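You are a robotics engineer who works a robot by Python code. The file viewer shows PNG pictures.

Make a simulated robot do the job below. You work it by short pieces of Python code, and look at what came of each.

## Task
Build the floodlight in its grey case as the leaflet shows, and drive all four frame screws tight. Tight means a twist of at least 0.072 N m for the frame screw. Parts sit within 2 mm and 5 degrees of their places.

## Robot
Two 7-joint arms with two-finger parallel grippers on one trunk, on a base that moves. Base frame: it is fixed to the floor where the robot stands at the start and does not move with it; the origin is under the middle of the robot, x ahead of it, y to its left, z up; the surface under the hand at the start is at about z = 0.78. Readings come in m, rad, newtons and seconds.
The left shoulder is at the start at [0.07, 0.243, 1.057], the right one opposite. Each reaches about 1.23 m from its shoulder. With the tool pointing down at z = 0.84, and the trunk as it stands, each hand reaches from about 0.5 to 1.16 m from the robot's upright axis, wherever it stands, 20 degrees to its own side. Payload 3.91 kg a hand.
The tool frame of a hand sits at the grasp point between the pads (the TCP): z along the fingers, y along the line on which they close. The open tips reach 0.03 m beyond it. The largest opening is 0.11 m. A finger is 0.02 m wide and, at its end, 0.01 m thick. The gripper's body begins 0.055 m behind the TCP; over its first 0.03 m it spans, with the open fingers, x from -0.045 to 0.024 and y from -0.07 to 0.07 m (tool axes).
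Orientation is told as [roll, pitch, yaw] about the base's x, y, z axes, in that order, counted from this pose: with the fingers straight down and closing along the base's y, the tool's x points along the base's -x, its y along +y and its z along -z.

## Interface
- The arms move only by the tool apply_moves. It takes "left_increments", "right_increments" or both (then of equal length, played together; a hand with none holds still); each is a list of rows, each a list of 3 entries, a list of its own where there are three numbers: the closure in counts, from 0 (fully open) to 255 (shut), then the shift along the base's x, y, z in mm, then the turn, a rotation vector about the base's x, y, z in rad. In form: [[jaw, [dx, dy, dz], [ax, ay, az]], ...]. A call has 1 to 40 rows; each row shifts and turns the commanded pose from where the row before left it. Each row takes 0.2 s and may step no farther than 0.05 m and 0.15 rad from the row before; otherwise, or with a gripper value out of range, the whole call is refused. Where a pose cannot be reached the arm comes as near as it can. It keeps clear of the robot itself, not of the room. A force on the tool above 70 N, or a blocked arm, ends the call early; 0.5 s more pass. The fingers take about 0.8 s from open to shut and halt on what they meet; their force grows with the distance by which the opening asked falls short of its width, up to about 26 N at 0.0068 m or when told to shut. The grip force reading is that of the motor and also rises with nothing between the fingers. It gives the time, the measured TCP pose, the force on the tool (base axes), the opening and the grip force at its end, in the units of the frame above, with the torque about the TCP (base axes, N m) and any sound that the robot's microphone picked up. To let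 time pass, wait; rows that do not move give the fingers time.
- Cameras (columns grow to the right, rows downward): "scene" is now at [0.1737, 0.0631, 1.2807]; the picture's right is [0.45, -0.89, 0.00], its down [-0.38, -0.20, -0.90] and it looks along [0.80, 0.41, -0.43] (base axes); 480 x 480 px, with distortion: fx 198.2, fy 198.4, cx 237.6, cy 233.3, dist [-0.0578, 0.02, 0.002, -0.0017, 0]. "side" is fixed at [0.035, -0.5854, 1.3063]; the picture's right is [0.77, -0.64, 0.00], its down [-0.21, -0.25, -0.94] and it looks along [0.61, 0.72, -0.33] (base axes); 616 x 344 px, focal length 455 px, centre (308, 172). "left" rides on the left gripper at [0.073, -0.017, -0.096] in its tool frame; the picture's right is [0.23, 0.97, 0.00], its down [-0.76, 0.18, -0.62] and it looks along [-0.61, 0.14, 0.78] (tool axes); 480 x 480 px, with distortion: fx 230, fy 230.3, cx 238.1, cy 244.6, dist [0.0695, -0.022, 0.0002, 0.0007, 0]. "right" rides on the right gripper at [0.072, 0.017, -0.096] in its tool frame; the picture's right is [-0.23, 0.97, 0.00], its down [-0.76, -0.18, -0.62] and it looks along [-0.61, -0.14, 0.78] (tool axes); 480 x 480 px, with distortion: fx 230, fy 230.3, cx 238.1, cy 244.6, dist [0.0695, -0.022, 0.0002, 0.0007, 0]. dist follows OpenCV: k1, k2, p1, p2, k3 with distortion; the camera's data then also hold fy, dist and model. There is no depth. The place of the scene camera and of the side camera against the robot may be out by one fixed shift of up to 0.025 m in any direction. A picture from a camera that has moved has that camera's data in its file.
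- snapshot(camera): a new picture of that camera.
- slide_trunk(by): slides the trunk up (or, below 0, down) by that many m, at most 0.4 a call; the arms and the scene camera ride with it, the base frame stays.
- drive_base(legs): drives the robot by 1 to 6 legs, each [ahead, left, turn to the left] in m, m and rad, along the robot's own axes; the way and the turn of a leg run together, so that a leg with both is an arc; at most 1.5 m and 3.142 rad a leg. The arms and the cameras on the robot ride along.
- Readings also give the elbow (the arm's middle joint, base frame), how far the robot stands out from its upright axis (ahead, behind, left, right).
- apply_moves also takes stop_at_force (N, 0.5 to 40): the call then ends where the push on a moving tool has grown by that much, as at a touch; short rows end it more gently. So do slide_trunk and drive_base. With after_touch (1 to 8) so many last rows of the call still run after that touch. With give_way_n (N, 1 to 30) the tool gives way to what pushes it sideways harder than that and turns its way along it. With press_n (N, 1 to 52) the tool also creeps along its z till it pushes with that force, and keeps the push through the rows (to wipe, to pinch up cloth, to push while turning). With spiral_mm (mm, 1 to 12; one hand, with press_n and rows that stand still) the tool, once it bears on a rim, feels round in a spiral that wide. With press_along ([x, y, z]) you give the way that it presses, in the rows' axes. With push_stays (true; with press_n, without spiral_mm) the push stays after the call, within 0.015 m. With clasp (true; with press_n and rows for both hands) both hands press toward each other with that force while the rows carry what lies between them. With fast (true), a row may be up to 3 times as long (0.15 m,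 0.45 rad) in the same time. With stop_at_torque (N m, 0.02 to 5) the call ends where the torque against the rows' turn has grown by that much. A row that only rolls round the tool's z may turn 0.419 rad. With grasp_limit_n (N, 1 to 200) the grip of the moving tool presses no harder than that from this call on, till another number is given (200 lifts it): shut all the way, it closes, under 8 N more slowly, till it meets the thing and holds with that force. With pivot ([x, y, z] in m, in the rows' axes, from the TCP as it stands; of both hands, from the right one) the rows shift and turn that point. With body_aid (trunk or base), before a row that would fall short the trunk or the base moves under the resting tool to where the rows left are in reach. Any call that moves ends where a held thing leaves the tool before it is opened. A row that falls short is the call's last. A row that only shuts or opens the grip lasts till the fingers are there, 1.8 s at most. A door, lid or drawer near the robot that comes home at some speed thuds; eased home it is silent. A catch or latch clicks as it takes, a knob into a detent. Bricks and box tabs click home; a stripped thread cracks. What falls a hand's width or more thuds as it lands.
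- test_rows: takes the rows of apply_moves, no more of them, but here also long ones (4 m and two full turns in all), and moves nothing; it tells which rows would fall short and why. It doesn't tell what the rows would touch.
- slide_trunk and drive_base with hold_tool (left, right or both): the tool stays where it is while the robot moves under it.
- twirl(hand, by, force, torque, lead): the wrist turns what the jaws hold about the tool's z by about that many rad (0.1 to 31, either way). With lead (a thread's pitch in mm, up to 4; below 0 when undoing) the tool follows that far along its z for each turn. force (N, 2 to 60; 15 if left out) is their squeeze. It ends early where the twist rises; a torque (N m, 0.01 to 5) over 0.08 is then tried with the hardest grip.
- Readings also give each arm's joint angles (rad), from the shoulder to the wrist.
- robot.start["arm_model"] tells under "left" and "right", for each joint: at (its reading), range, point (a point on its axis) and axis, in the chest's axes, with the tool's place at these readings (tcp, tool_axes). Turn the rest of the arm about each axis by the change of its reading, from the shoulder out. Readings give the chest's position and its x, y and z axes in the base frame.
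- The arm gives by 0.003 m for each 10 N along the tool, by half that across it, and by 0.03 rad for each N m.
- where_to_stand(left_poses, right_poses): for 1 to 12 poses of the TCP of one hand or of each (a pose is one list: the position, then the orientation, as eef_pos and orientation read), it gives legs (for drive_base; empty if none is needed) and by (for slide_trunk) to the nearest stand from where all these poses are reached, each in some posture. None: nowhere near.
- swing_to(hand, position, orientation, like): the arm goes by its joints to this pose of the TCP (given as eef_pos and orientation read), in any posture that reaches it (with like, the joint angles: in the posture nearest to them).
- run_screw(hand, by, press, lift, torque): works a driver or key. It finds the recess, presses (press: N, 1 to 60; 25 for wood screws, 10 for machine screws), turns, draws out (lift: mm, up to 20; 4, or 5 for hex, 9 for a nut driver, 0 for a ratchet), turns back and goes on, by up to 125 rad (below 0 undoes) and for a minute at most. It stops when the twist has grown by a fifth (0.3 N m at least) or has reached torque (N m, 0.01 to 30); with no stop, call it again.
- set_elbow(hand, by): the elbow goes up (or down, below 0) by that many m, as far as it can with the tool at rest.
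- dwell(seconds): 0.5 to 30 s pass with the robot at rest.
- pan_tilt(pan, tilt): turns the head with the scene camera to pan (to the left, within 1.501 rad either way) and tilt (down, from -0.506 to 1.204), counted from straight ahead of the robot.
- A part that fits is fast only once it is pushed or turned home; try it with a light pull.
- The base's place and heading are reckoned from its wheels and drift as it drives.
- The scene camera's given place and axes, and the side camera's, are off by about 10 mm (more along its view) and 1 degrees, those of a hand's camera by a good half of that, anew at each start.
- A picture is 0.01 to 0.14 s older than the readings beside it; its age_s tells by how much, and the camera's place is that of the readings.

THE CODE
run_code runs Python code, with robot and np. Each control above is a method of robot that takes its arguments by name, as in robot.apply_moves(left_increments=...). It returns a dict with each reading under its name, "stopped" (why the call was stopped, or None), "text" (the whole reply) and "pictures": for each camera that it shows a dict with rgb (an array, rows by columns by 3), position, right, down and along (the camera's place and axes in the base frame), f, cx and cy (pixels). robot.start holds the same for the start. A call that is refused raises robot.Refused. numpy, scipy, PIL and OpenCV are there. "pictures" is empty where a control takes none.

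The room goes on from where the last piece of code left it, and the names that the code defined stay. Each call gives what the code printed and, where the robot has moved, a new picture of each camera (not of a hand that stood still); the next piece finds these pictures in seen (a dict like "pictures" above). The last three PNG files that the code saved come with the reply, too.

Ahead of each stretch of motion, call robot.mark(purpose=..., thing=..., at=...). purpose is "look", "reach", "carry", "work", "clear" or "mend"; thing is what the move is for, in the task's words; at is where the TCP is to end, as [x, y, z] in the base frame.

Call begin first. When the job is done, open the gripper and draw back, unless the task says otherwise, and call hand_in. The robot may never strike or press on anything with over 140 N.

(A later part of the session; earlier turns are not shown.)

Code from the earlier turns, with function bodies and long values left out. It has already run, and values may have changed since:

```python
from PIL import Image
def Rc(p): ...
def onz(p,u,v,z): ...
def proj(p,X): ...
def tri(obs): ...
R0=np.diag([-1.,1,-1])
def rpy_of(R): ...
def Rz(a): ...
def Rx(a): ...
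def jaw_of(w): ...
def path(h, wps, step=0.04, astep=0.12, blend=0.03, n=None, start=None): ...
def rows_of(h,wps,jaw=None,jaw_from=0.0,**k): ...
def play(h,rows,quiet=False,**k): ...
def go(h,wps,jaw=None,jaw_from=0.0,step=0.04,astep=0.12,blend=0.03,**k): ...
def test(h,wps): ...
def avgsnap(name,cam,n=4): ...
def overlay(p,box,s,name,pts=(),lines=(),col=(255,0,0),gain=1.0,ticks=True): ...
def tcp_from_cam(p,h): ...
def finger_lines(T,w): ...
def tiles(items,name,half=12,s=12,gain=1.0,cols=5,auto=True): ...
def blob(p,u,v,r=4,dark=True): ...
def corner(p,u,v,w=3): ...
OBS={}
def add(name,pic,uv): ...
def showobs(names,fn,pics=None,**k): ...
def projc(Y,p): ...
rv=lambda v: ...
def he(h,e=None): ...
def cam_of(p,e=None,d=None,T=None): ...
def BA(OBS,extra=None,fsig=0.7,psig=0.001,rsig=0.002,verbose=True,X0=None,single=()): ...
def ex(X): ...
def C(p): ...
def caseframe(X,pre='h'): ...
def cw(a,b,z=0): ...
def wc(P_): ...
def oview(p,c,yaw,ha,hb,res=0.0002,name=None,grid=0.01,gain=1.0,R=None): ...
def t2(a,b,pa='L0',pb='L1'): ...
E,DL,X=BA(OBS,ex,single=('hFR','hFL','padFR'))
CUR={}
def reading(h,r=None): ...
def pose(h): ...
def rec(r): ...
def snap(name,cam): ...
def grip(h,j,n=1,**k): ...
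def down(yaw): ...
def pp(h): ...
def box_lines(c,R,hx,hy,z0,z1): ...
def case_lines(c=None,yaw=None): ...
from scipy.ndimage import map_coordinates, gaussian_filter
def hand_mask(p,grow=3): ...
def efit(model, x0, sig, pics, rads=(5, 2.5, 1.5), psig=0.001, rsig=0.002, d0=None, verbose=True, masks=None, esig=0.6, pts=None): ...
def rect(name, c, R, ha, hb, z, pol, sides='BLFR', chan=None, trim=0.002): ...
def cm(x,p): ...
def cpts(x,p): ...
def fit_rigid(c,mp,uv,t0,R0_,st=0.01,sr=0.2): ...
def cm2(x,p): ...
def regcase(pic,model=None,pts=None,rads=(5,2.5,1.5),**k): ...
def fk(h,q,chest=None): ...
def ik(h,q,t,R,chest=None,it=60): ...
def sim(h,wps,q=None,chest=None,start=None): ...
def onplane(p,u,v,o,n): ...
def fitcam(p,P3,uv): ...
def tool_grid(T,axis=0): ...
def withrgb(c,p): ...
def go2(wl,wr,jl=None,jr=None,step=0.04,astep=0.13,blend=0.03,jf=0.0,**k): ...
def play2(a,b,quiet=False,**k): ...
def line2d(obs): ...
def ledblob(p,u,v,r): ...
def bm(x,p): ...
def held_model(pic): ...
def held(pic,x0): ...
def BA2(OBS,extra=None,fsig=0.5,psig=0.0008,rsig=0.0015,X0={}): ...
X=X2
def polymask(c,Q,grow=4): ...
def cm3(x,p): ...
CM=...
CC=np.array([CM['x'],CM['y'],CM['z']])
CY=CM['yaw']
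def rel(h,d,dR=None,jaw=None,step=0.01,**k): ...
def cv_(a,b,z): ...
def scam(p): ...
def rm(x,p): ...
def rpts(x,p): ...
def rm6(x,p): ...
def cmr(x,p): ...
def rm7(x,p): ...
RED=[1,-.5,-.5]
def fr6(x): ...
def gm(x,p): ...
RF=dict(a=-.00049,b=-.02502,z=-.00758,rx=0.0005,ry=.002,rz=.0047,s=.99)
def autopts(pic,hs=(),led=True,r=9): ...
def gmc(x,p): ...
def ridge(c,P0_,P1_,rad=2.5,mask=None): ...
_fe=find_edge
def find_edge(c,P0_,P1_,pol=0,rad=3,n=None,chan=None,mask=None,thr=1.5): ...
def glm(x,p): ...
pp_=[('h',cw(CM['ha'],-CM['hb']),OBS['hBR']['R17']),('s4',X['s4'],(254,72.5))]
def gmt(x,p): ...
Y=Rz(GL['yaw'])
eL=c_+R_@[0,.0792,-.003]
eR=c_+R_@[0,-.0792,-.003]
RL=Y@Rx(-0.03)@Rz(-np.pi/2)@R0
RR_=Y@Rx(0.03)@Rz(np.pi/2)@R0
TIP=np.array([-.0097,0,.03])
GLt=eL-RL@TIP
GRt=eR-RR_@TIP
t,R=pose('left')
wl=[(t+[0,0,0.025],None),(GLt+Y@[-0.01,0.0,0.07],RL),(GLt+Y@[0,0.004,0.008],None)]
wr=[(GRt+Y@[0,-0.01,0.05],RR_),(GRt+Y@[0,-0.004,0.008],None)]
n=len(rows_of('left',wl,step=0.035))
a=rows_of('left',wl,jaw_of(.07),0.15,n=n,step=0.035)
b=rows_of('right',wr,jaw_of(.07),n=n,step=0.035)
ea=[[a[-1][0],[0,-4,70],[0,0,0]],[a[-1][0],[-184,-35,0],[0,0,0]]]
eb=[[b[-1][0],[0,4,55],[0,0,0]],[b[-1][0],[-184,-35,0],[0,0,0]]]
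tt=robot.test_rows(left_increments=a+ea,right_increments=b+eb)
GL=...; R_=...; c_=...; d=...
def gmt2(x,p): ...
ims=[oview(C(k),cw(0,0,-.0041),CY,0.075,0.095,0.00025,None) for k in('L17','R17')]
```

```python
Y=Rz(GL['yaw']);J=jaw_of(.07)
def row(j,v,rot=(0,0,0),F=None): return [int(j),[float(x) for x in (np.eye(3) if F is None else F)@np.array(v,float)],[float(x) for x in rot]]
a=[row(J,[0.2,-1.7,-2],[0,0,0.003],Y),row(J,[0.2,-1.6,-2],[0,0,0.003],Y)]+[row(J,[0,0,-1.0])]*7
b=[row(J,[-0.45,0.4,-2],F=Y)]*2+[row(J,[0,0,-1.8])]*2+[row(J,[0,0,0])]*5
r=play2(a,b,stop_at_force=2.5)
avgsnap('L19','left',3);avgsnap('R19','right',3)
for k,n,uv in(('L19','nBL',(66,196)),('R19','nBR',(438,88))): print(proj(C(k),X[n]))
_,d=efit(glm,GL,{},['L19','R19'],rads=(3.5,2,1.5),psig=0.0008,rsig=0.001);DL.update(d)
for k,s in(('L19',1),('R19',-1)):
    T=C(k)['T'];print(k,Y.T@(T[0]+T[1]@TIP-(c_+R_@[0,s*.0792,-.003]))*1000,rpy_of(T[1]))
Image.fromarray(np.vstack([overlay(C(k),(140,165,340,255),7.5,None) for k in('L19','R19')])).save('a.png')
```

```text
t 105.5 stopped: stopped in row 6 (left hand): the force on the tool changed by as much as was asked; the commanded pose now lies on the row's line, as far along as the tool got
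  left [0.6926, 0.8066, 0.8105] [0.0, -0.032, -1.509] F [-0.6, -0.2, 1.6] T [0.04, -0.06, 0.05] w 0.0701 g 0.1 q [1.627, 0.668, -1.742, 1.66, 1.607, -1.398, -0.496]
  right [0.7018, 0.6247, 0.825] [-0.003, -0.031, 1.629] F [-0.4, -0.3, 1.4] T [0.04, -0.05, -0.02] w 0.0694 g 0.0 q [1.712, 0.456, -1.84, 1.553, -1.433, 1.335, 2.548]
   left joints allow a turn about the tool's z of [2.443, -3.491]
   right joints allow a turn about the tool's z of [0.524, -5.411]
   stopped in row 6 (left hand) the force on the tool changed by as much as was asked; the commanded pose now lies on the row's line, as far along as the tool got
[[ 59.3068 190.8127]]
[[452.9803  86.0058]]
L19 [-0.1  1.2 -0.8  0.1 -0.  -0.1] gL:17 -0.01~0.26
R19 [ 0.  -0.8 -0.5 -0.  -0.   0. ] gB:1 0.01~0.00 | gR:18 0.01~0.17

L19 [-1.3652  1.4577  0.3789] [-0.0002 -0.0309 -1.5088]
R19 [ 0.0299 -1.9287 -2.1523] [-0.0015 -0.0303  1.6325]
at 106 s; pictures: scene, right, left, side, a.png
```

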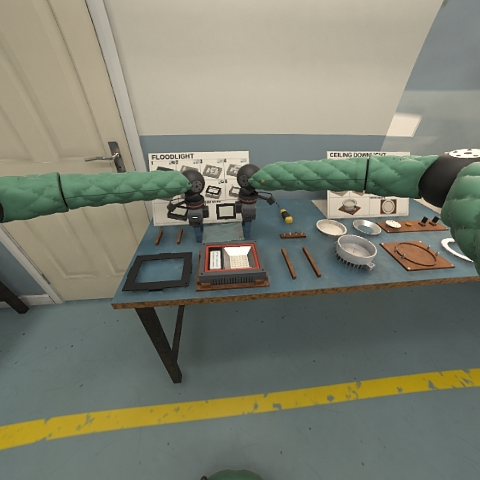

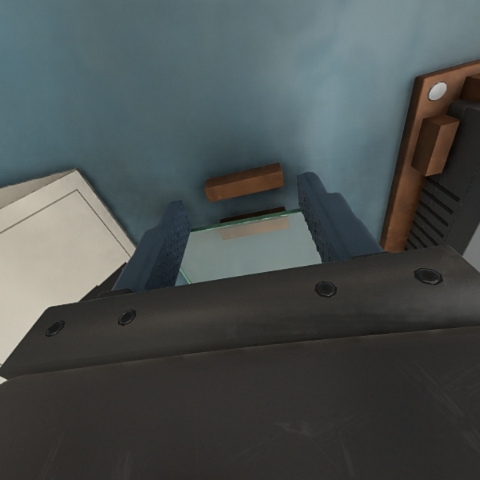

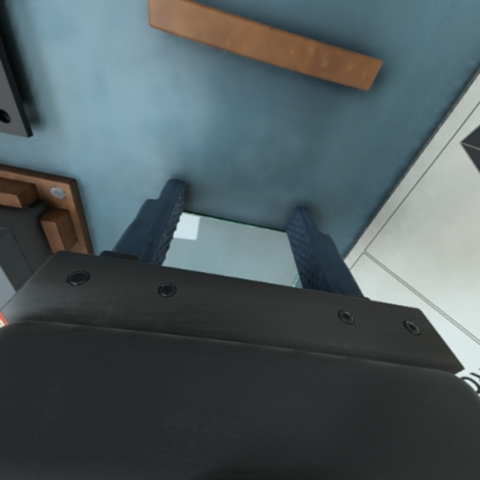

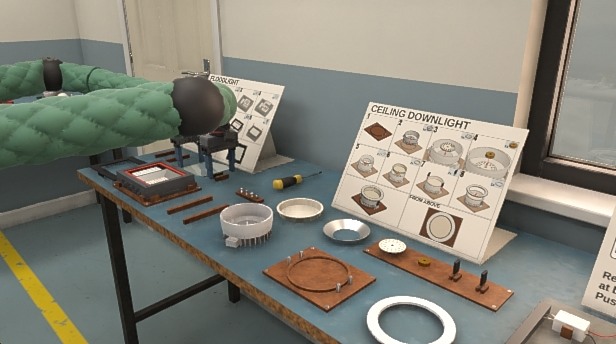

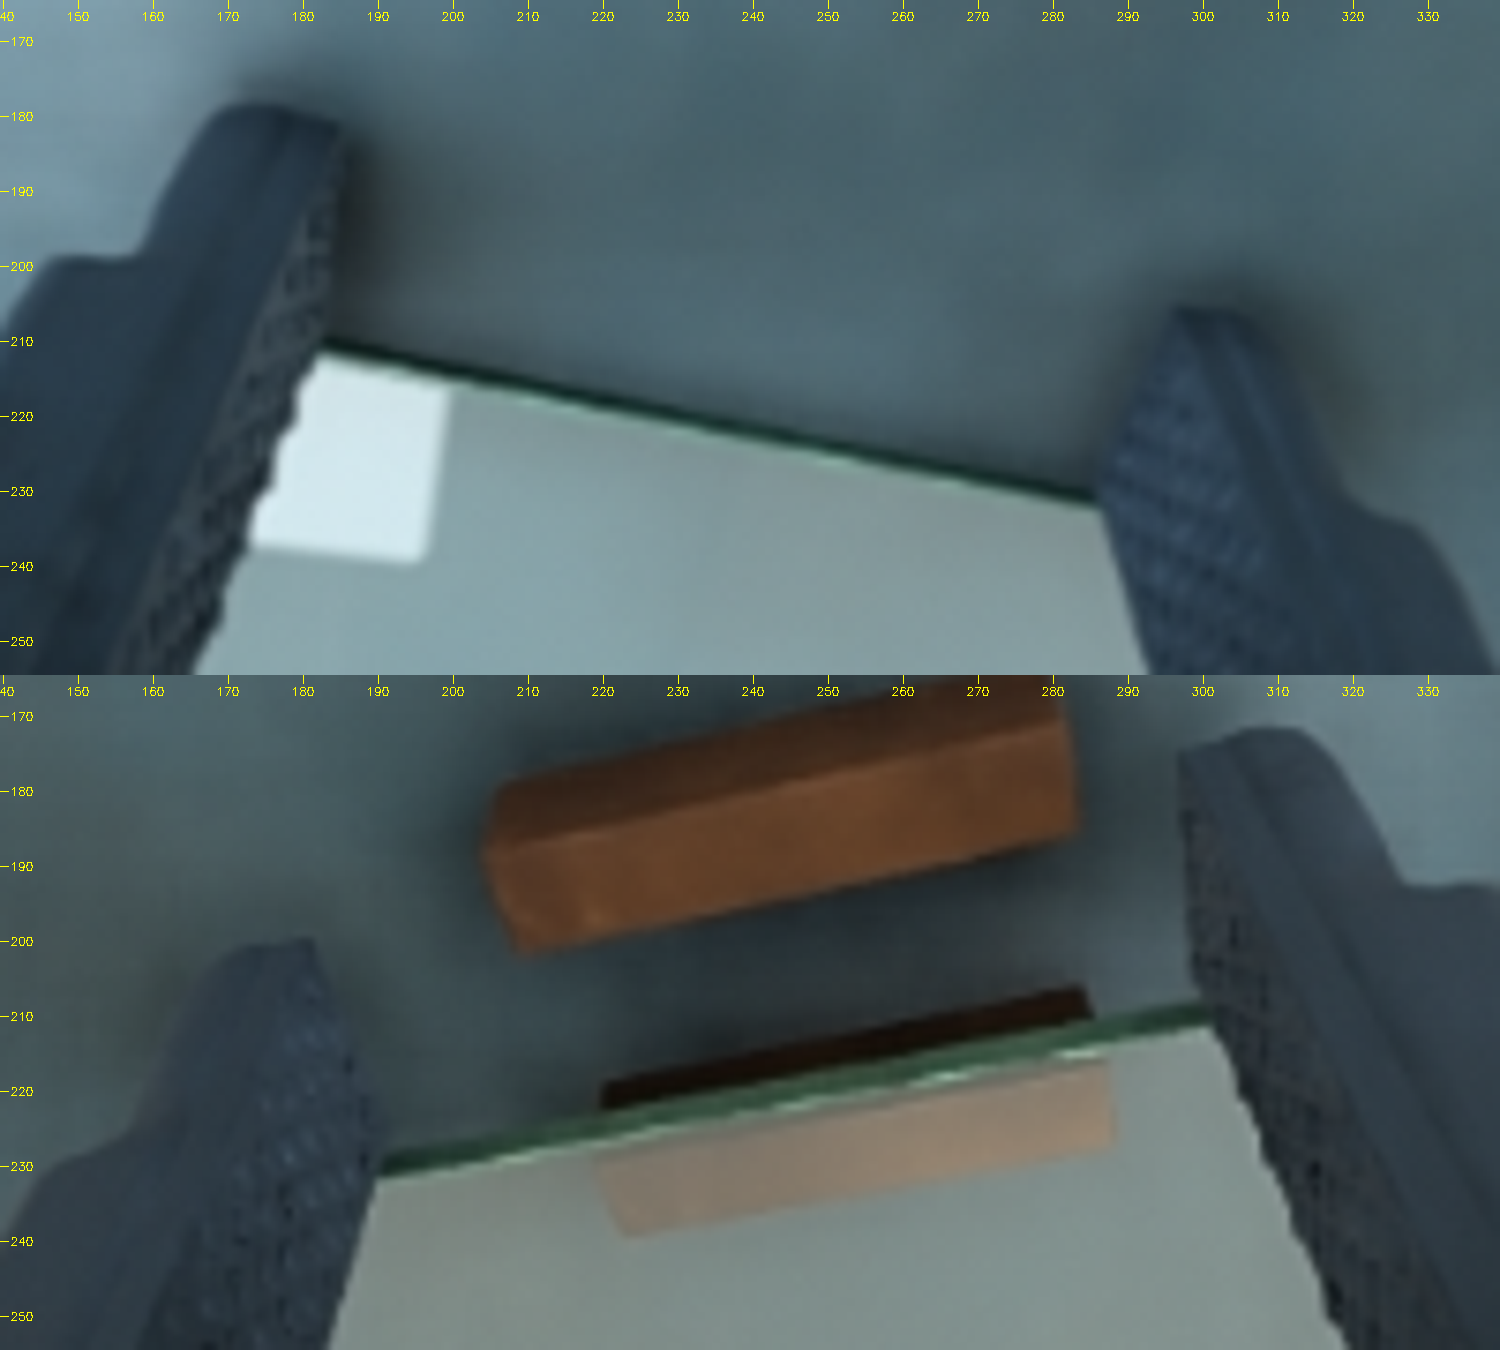

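```python
def piv():
    tl,tr=reading('left')[0],reading('right')[0];return [float(x) for x in (tl-tr)/2+[0,0,-0.028]]
r=play2([row(J,[0,0,-0.4])]+[row(J,[0,0,0])]*2,[row(J,[0,0,0.6])]+[row(J,[0,0,0])]*2,clasp=True,press_n=10,pivot=piv())
print(r['text'][-500:])
avgsnap('L20','left',2);avgsnap('R20','right',2);pp('left');pp('right')
Image.fromarray(np.vstack([overlay(C(k),(140,165,340,255),7.5,None) for k in('L20','R20')])).save('a.png')
```

```text
t 106.4 stopped: None
  left [0.6928, 0.8048, 0.812] [0.0, -0.023, -1.508] F [-0.9, 11.0, 0.2] T [0.27, -0.05, -0.09] w 0.0701 g 0.1 q [1.628, 0.663, -1.742, 1.658, 1.606, -1.407, -0.492]
  right [0.7029, 0.6266, 0.8248] [-0.005, -0.023, 1.63] F [0.6, -9.4, 0.3] T [-0.28, 0.01, 0.04] w 0.0693 g 0.0 q [1.712, 0.45, -1.841, 1.55, -1.435, 1.34, 2.552]
   left_mean force [-0.85, 9.63, 1.84]
   right_mean force [0.77, -7.92, 0.2]
   left joints allow a turn about the tool's z of [2.443, -3.491]
   right joints allow a turn about the tool's z of [0.524, -5.411]
.841, 1.55, -1.435, 1.34, 2.552]
right_elbow: [0.4114, 0.2179, 1.1204]
left joints allow a turn about the tool's z of: [2.443, -3.491]
right joints allow a turn about the tool's z of: [0.524, -5.411]
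trunk travel left (down, up): [-0.505, 0.435]
robot x, y, heading: [-0.1423, 0.6813, -0.024]
stands out: [0.909, 0.27, 0.636, 0.536]
chest position: [-0.1321, 0.6793, 1.0594]
chest axes: [[0.9995, -0.0282, -0.0114], [0.0282, 0.9996, -0.0009], [0.0115, 0.0006, 0.9999]]
head pan, tilt: [-0.002, 0.602]
  cam-TCP left [0.6935 0.8048 0.8085] [ 0.0003 -0.0231 -1.5102]
  cam-TCP right [0.7048 0.6268 0.8239] [-0.0019 -0.0217  1.6314]
at 106 s; pictures: scene, side, a.png
```

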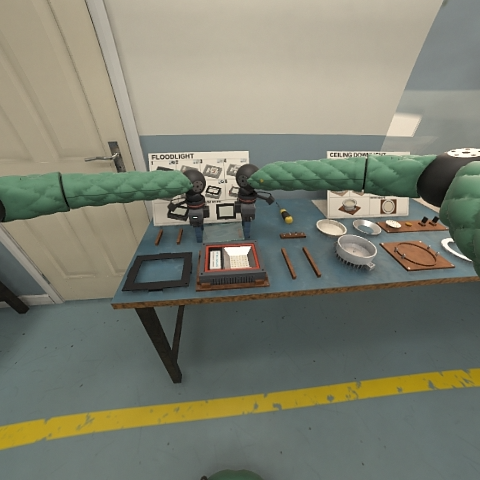

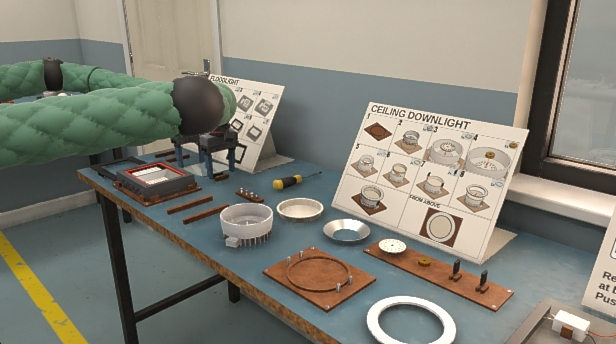

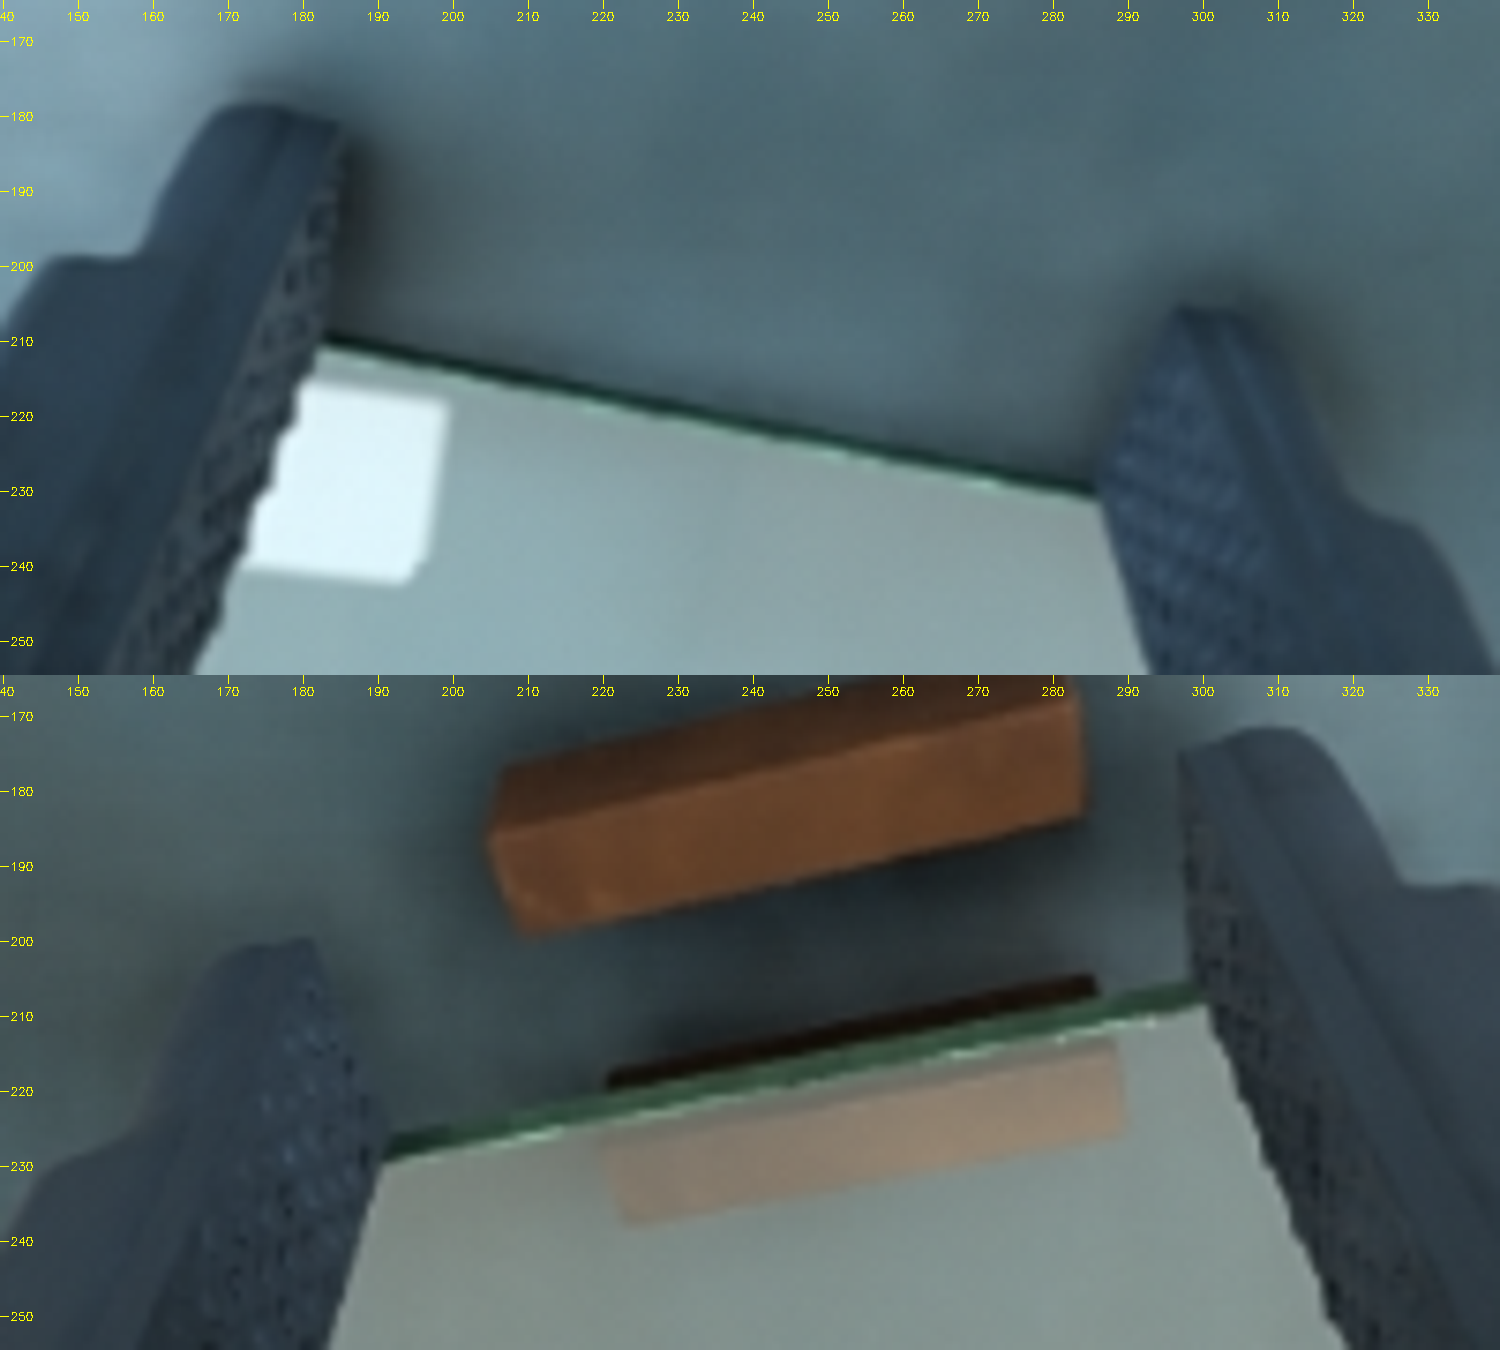

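```python
def ease(n):
    i=np.arange(n)+.5;v=np.minimum(1,np.minimum(i,n-i)/2.5);return v/v.sum()
def clasp_move(dl,dr,n,rot=(0,0,0),N=12,**k):
    e=ease(n);return play2([row(J,np.array(dl)*f,np.array(rot)*f) for f in e],[row(J,np.array(dr)*f,np.array(rot)*f) for f in e],clasp=True,press_n=N,pivot=piv(),**k)
robot.mark(purpose='carry',thing='glass',at=list(cw(0,-0.089,0.031)))
r=clasp_move([0,0,25],[0,0,10],7)
avgsnap('L21','left',2);avgsnap('R21','right',2);pp('left');pp('right')
Image.fromarray(np.vstack([overlay(C(k),(140,165,340,255),7.5,None) for k in('L21','R21')])).save('a.png')
```

```text
t 108.2 stopped: None
  left [0.6924, 0.8002, 0.8357] [-0.004, -0.029, -1.51] F [1.1, 0.3, -0.3] T [0.0, 0.0, -0.02] w 0.0701 g 0.0 q [1.646, 0.661, -1.721, 1.66, 1.627, -1.435, -0.492]
  right [0.7037, 0.6291, 0.8346] [-0.004, -0.028, 1.633] F [0.2, -0.2, -1.0] T [-0.01, -0.01, 0.01] w 0.0694 g 0.1 q [1.721, 0.449, -1.833, 1.55, -1.426, 1.347, 2.552]
   left joints allow a turn about the tool's z of [2.443, -3.491]
   right joints allow a turn about the tool's z of [0.524, -5.411]
  cam-TCP left [0.6929 0.8001 0.8348] [-0.0032 -0.0251 -1.5107]
  cam-TCP right [0.7036 0.6307 0.8349] [-0.0028 -0.0267  1.6313]
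at 108 s; pictures: scene, right, left, side, a.png
```

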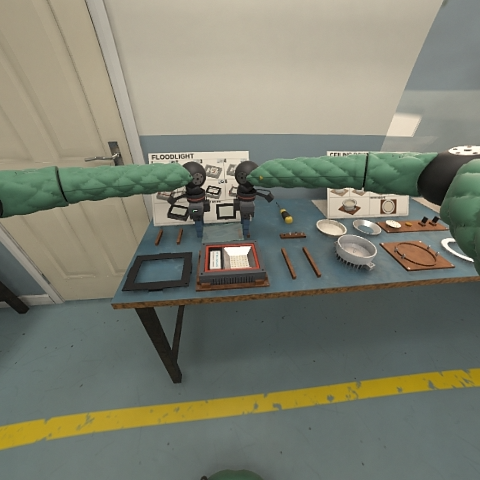

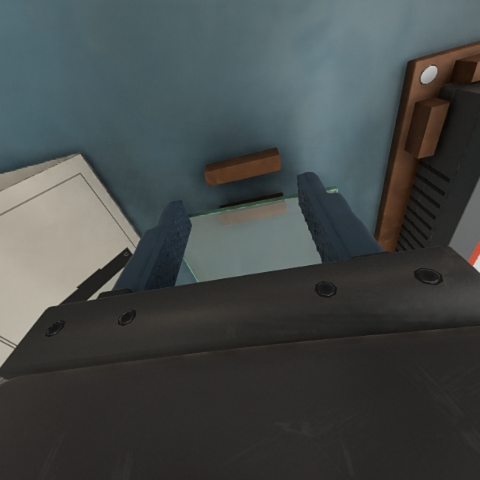

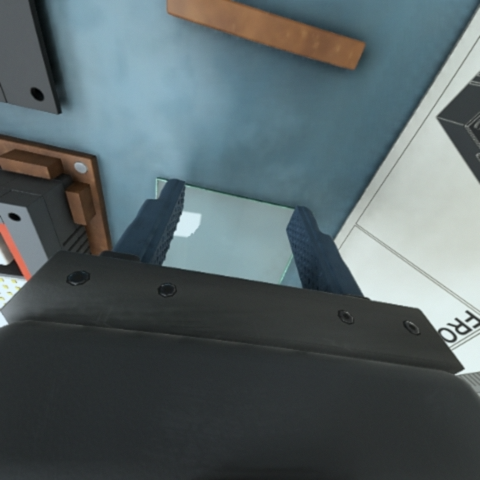

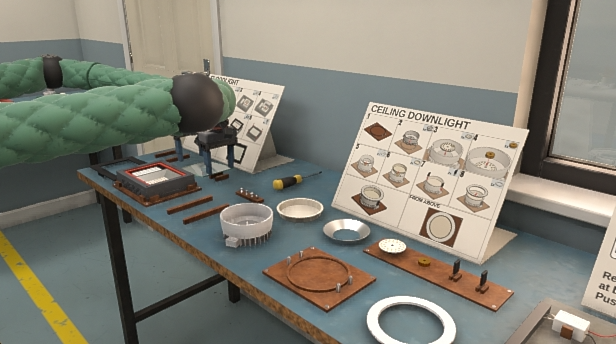

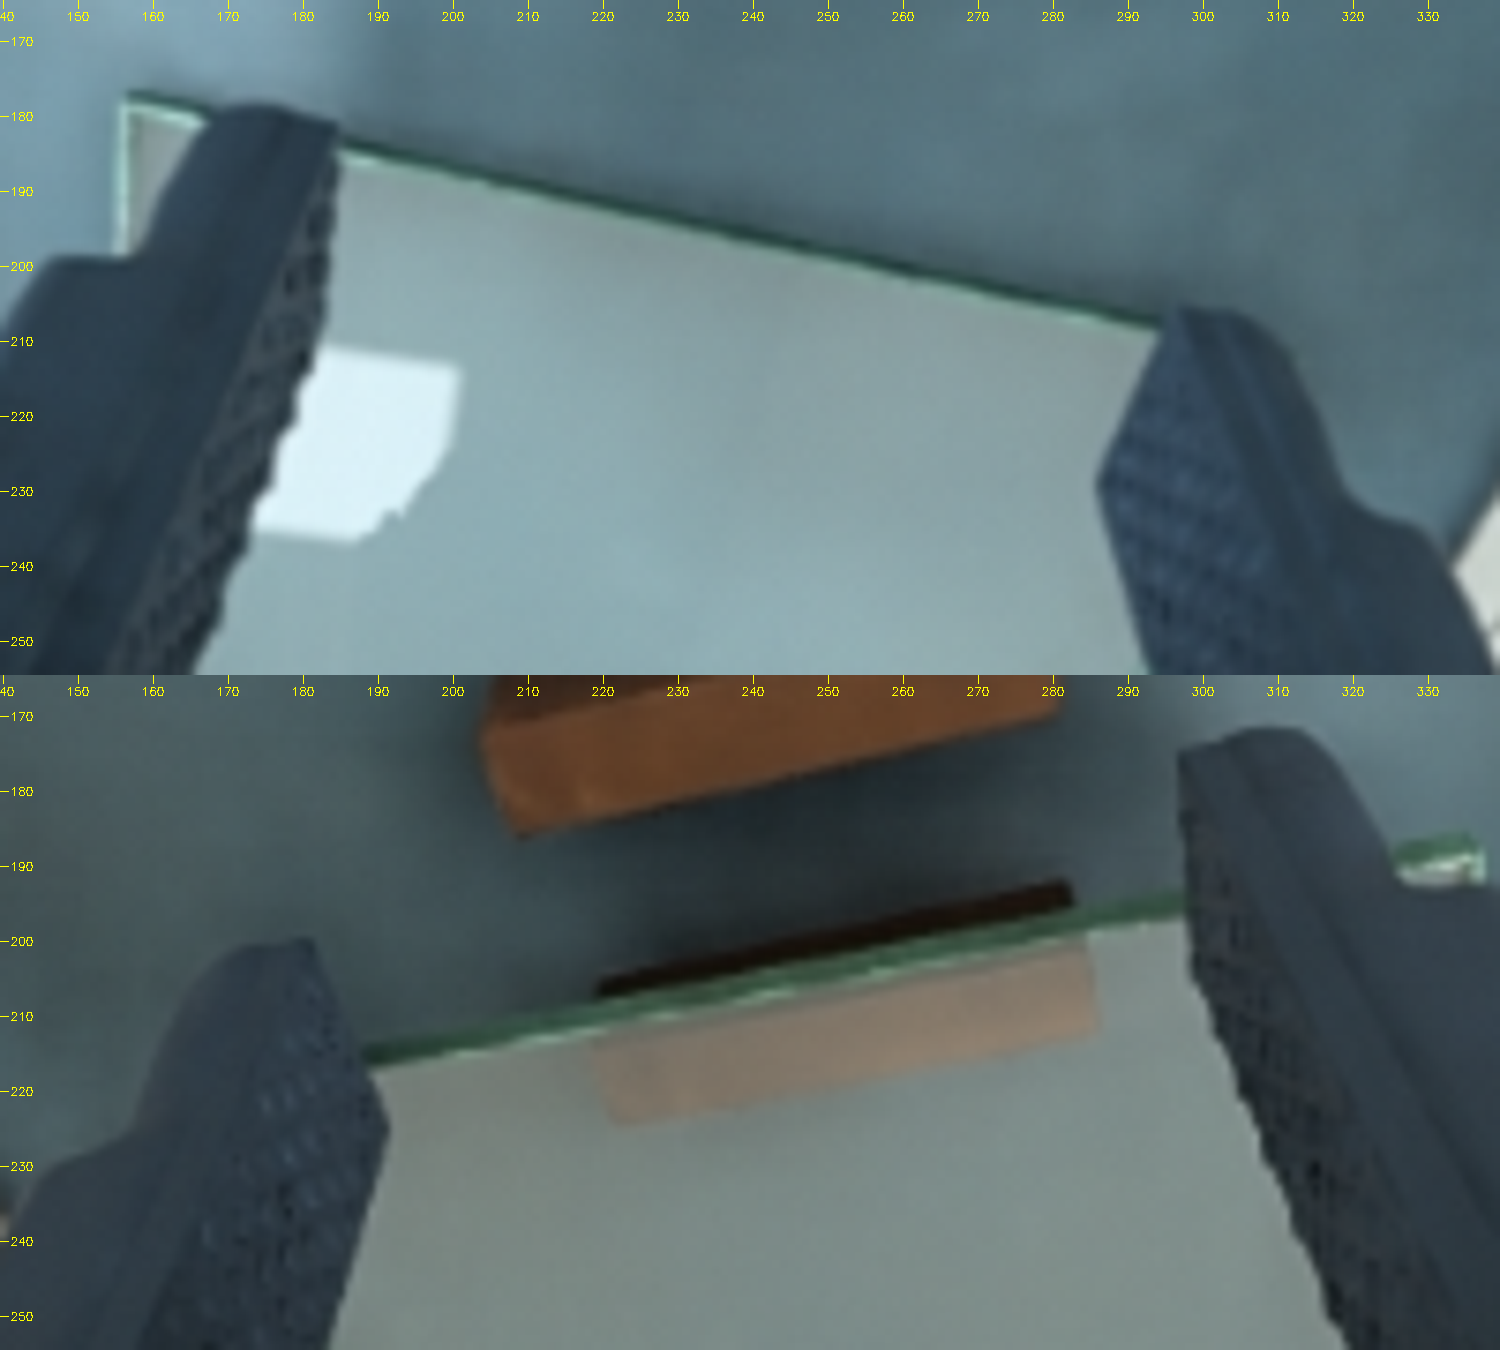

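```python
GL2,d=efit(glm,GL,dict(x=.001,y=.001,yaw=.01),['L21','R21'],rads=(3,2,1.5),psig=0.0008,rsig=0.001);DL.update(d)
c_,R_=fr6(GL2);Y=Rz(GL2['yaw'])
g_=lambda Q:(Y.T@(Q-c_)*1000).round(1)
for a_,b_ in(((204.2,188),(352.3,267)),((283,170.5),(309.7,264.3)),((283.8,185.3),(309,270)),((209,202),(348.5,275.6))):
    Q,e=tri([(C('R19'),*a_),(C('L17'),*b_)]);print('mix',g_(Q),Q[2],e)
for uv in((204.2,188),(283,170.5),(283.8,185.3),(209,202),(223,240),(288.5,227.3),(287.5,215.5)): print(g_(onz(C('R19'),*uv,0.7935)))
for k,s in(('L21',1),('R21',-1)):
    T=C(k)['T'];print(k,g_(T[0]+T[1]@TIP),T[0])
```

```text
L21 [ 0.5  0.2 -0.2  0.  -0.   0. ] gB:5 -0.02~0.05 | gL:20 -0.03~0.09 | gF:2 0.12~0.12
R21 [-0.1 -0.1 -0.1 -0.  -0.   0.1] gB:4 -0.01~0.06 | gR:12 -0.00~0.13
x=698.31(0.53)  y=716.03(0.53)  yaw=56.64(3.94)
mix [ 24.  -98.3  -9. ] 0.781075673206285 [array([-1.4,  1.6]), array([-1.4, -0.1])]
mix [ -27.4 -100.7   -5.3] 0.7848047224652263 [array([-0.9,  0.9]), array([-0.7,  0.1])]
mix [-28.8 -98.6   5.1] 0.7952016411922129 [array([ 3.6, -3.4]), array([ 2.7, -0.3])]
mix [ 16.6 -98.2   6.1] 0.7961680108111221 [array([ 2.7, -3. ]), array([2.5, 0.3])]
[  19.4 -104.8    3.4]
[ -27.1 -105.1    3.4]
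[-26.7 -96.1   3.4]
[ 19.5 -95.3   3.4]
[ 19.  -63.9   3.4]
[-27.  -64.8   3.4]
[-27.1 -74.5   3.4]
L21 [-0.3 74.1 14.7] [0.6933 0.8004 0.8345]
R21 [  0.3 -75.   15. ] [0.7035 0.6307 0.8348]
at 108 s; pictures: none, as the robot has not moved
```

```python
gw=lambda a,b,z:np.array([*(c_+Y@[a/1000,b/1000,0])[:2],z])
RL0=Y@Rz(-np.pi/2)@R0;RR_=Y@Rx(0.06)@Rz(np.pi/2)@R0
CUR['left']=C('L21')['T'];CUR['right']=C('R21')['T']
robot.mark(purpose='mend',thing='glass',at=list(gw(0,4,0.81)))
r=go2([(gw(0,84,0.803)-RL0@TIP,RL0),(gw(0,83,0.7806)-RL0@TIP,None)],[(gw(0,-168,0.806)-RR_@TIP,RR_),(gw(0,-168,0.7905)-RR_@TIP,None)],step=0.02,blend=0.008)
if abs(r['left_ft_force'][2])<2:
    r=play('left',[row(J,[0,0,-0.8])]*4,stop_at_force=2.5)
r=rel('left',Y@[0,-0.030,0],step=0.008);pp('left')
avgsnap('L22','left',2);avgsnap('R22','right',2)
Image.fromarray(np.vstack([overlay(C(k),(140,165,340,275),6,None) for k in('L22','R22')])).save('a.png')
```

```text
t 110.9 stopped: None
  left [0.6927, 0.8101, 0.8123] [-0.003, -0.002, -1.509] F [0.2, 0.3, -0.3] T [0.03, -0.05, -0.02] w 0.0701 g 0.0 q [1.623, 0.665, -1.733, 1.658, 1.595, -1.433, -0.494]
  right [0.7085, 0.5373, 0.819] [-0.004, -0.058, 1.63] F [-0.2, -0.4, -0.5] T [-0.04, 0.01, 0.02] w 0.0694 g 0.1 q [1.696, 0.59, -1.829, 1.583, -1.44, 1.326, 2.449]
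   left joints allow a turn about the tool's z of [2.443, -3.491]
   right joints allow a turn about the tool's z of [0.524, -5.411]
t 112.5 stopped: stopped in row 4 (left hand): the force on the tool changed by as much as was asked; the commanded pose now lies on the row's line, as far along as the tool got
  left [0.6924, 0.8107, 0.811] [-0.003, -0.002, -1.509] F [-0.4, 0.2, -0.2] T [0.01, -0.03, 0.0] w 0.0701 g 0.0 q [1.621, 0.667, -1.733, 1.658, 1.593, -1.431, -0.494]
   left joints allow a turn about the tool's z of [2.443, -3.491]
   stopped in row 4 (left hand) the force on the tool changed by as much as was asked; the commanded pose now lies on the row's line, as far along as the tool got
t 113.9 stopped: None
  left [0.6942, 0.7796, 0.8102] [0.0, 0.003, -1.508] F [-0.7, 3.2, 3.6] T [0.03, 0.11, -0.08] w 0.0701 g 0.1 q [1.614, 0.62, -1.724, 1.641, 1.587, -1.436, -0.461]
   left joints allow a turn about the tool's z of [2.443, -3.491]
  cam-TCP left [0.6945 0.7798 0.8093] [ 0.0008  0.0037 -1.5056]
at 114 s; pictures: scene, right, left, side, a.png
```

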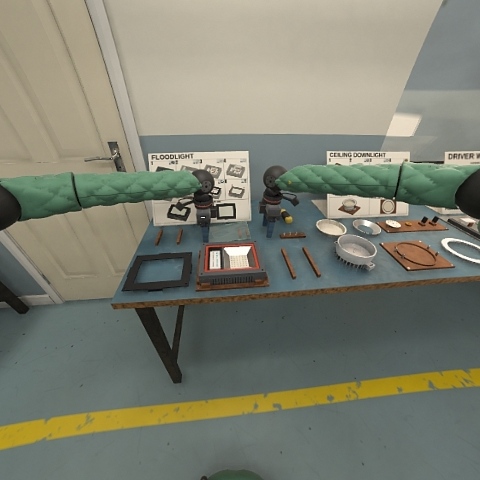

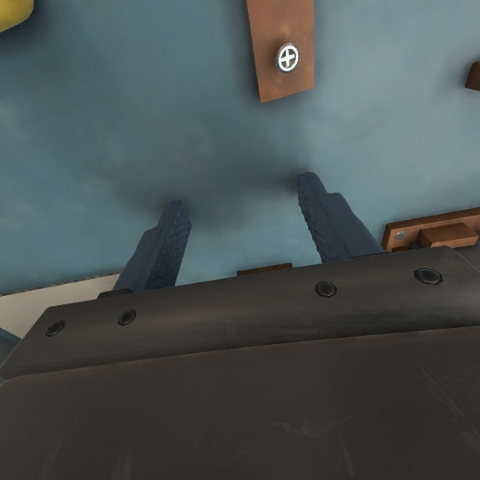

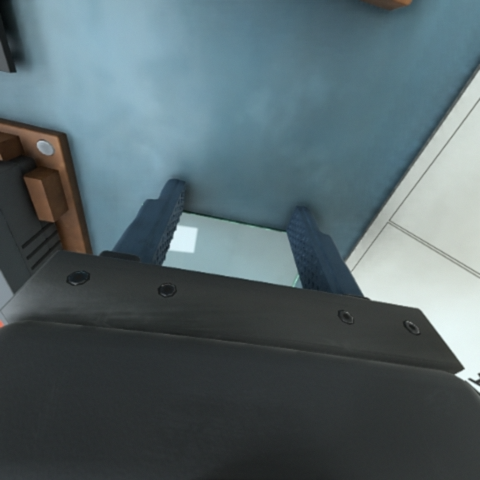

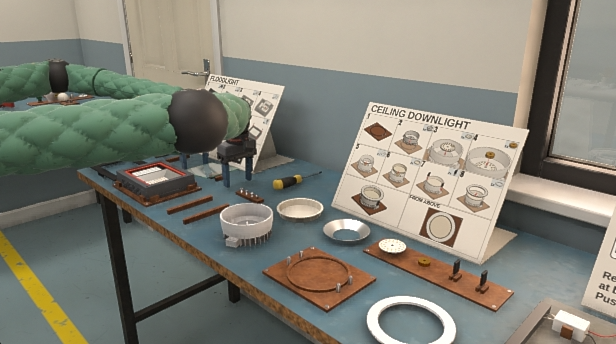

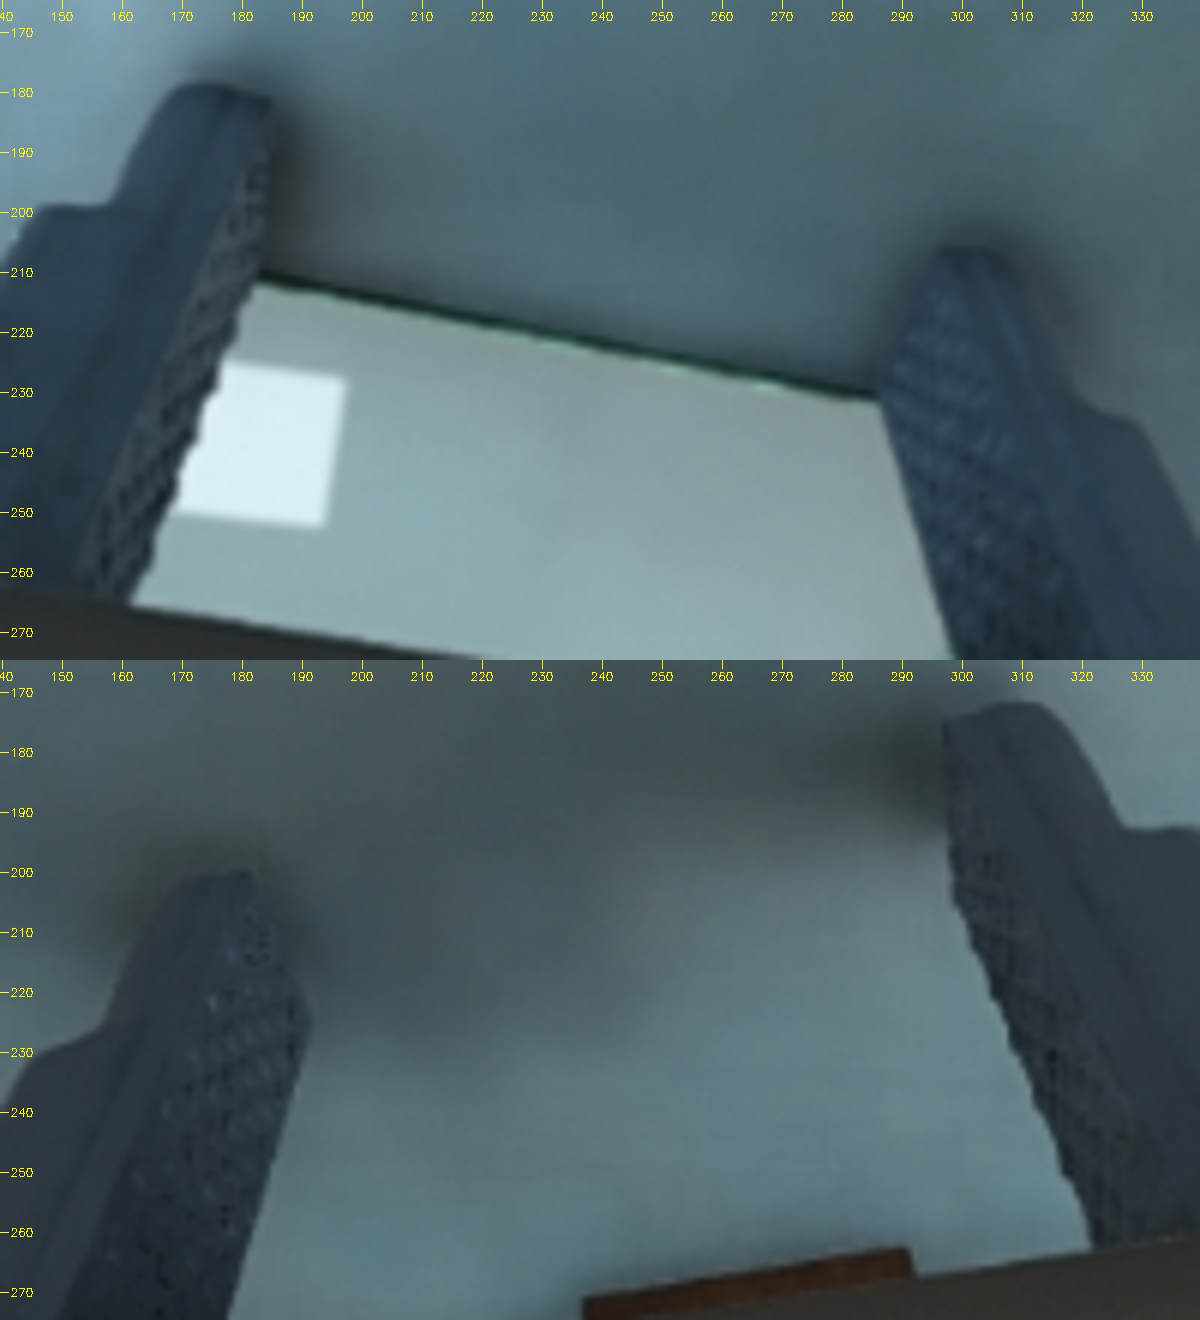

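```python
t,R=pose('left');print(g_(t+R@TIP))
r=go('left',[(gw(0,-5.5,0)-RL0@TIP*[1,1,0]+[0,0,t[2]+0.0003],None)],step=0.006);pp('left')
avgsnap('L23','left',2);avgsnap('R23','right',2)
Image.fromarray(np.vstack([overlay(C(k),(140,165,340,275),6,None) for k in('L23','R23')])).save('a.png')
overlay(snap('D23','side'),(150,120,280,200),10,'b.png');
```

```text
[ -0.   54.3 -10.8]
t 116.6 stopped: None
  left [0.6979, 0.7212, 0.8098] [0.0, 0.002, -1.508] F [0.0, 3.4, 4.4] T [0.05, 0.0, -0.02] w 0.07 g 0.1 q [1.611, 0.522, -1.719, 1.592, 1.592, -1.438, -0.414]
   left joints allow a turn about the tool's z of [2.443, -3.491]
  cam-TCP left [0.6977 0.7202 0.8097] [-0.0001  0.0015 -1.5077]
at 117 s; pictures: scene, left, side, a.png, b.png
```

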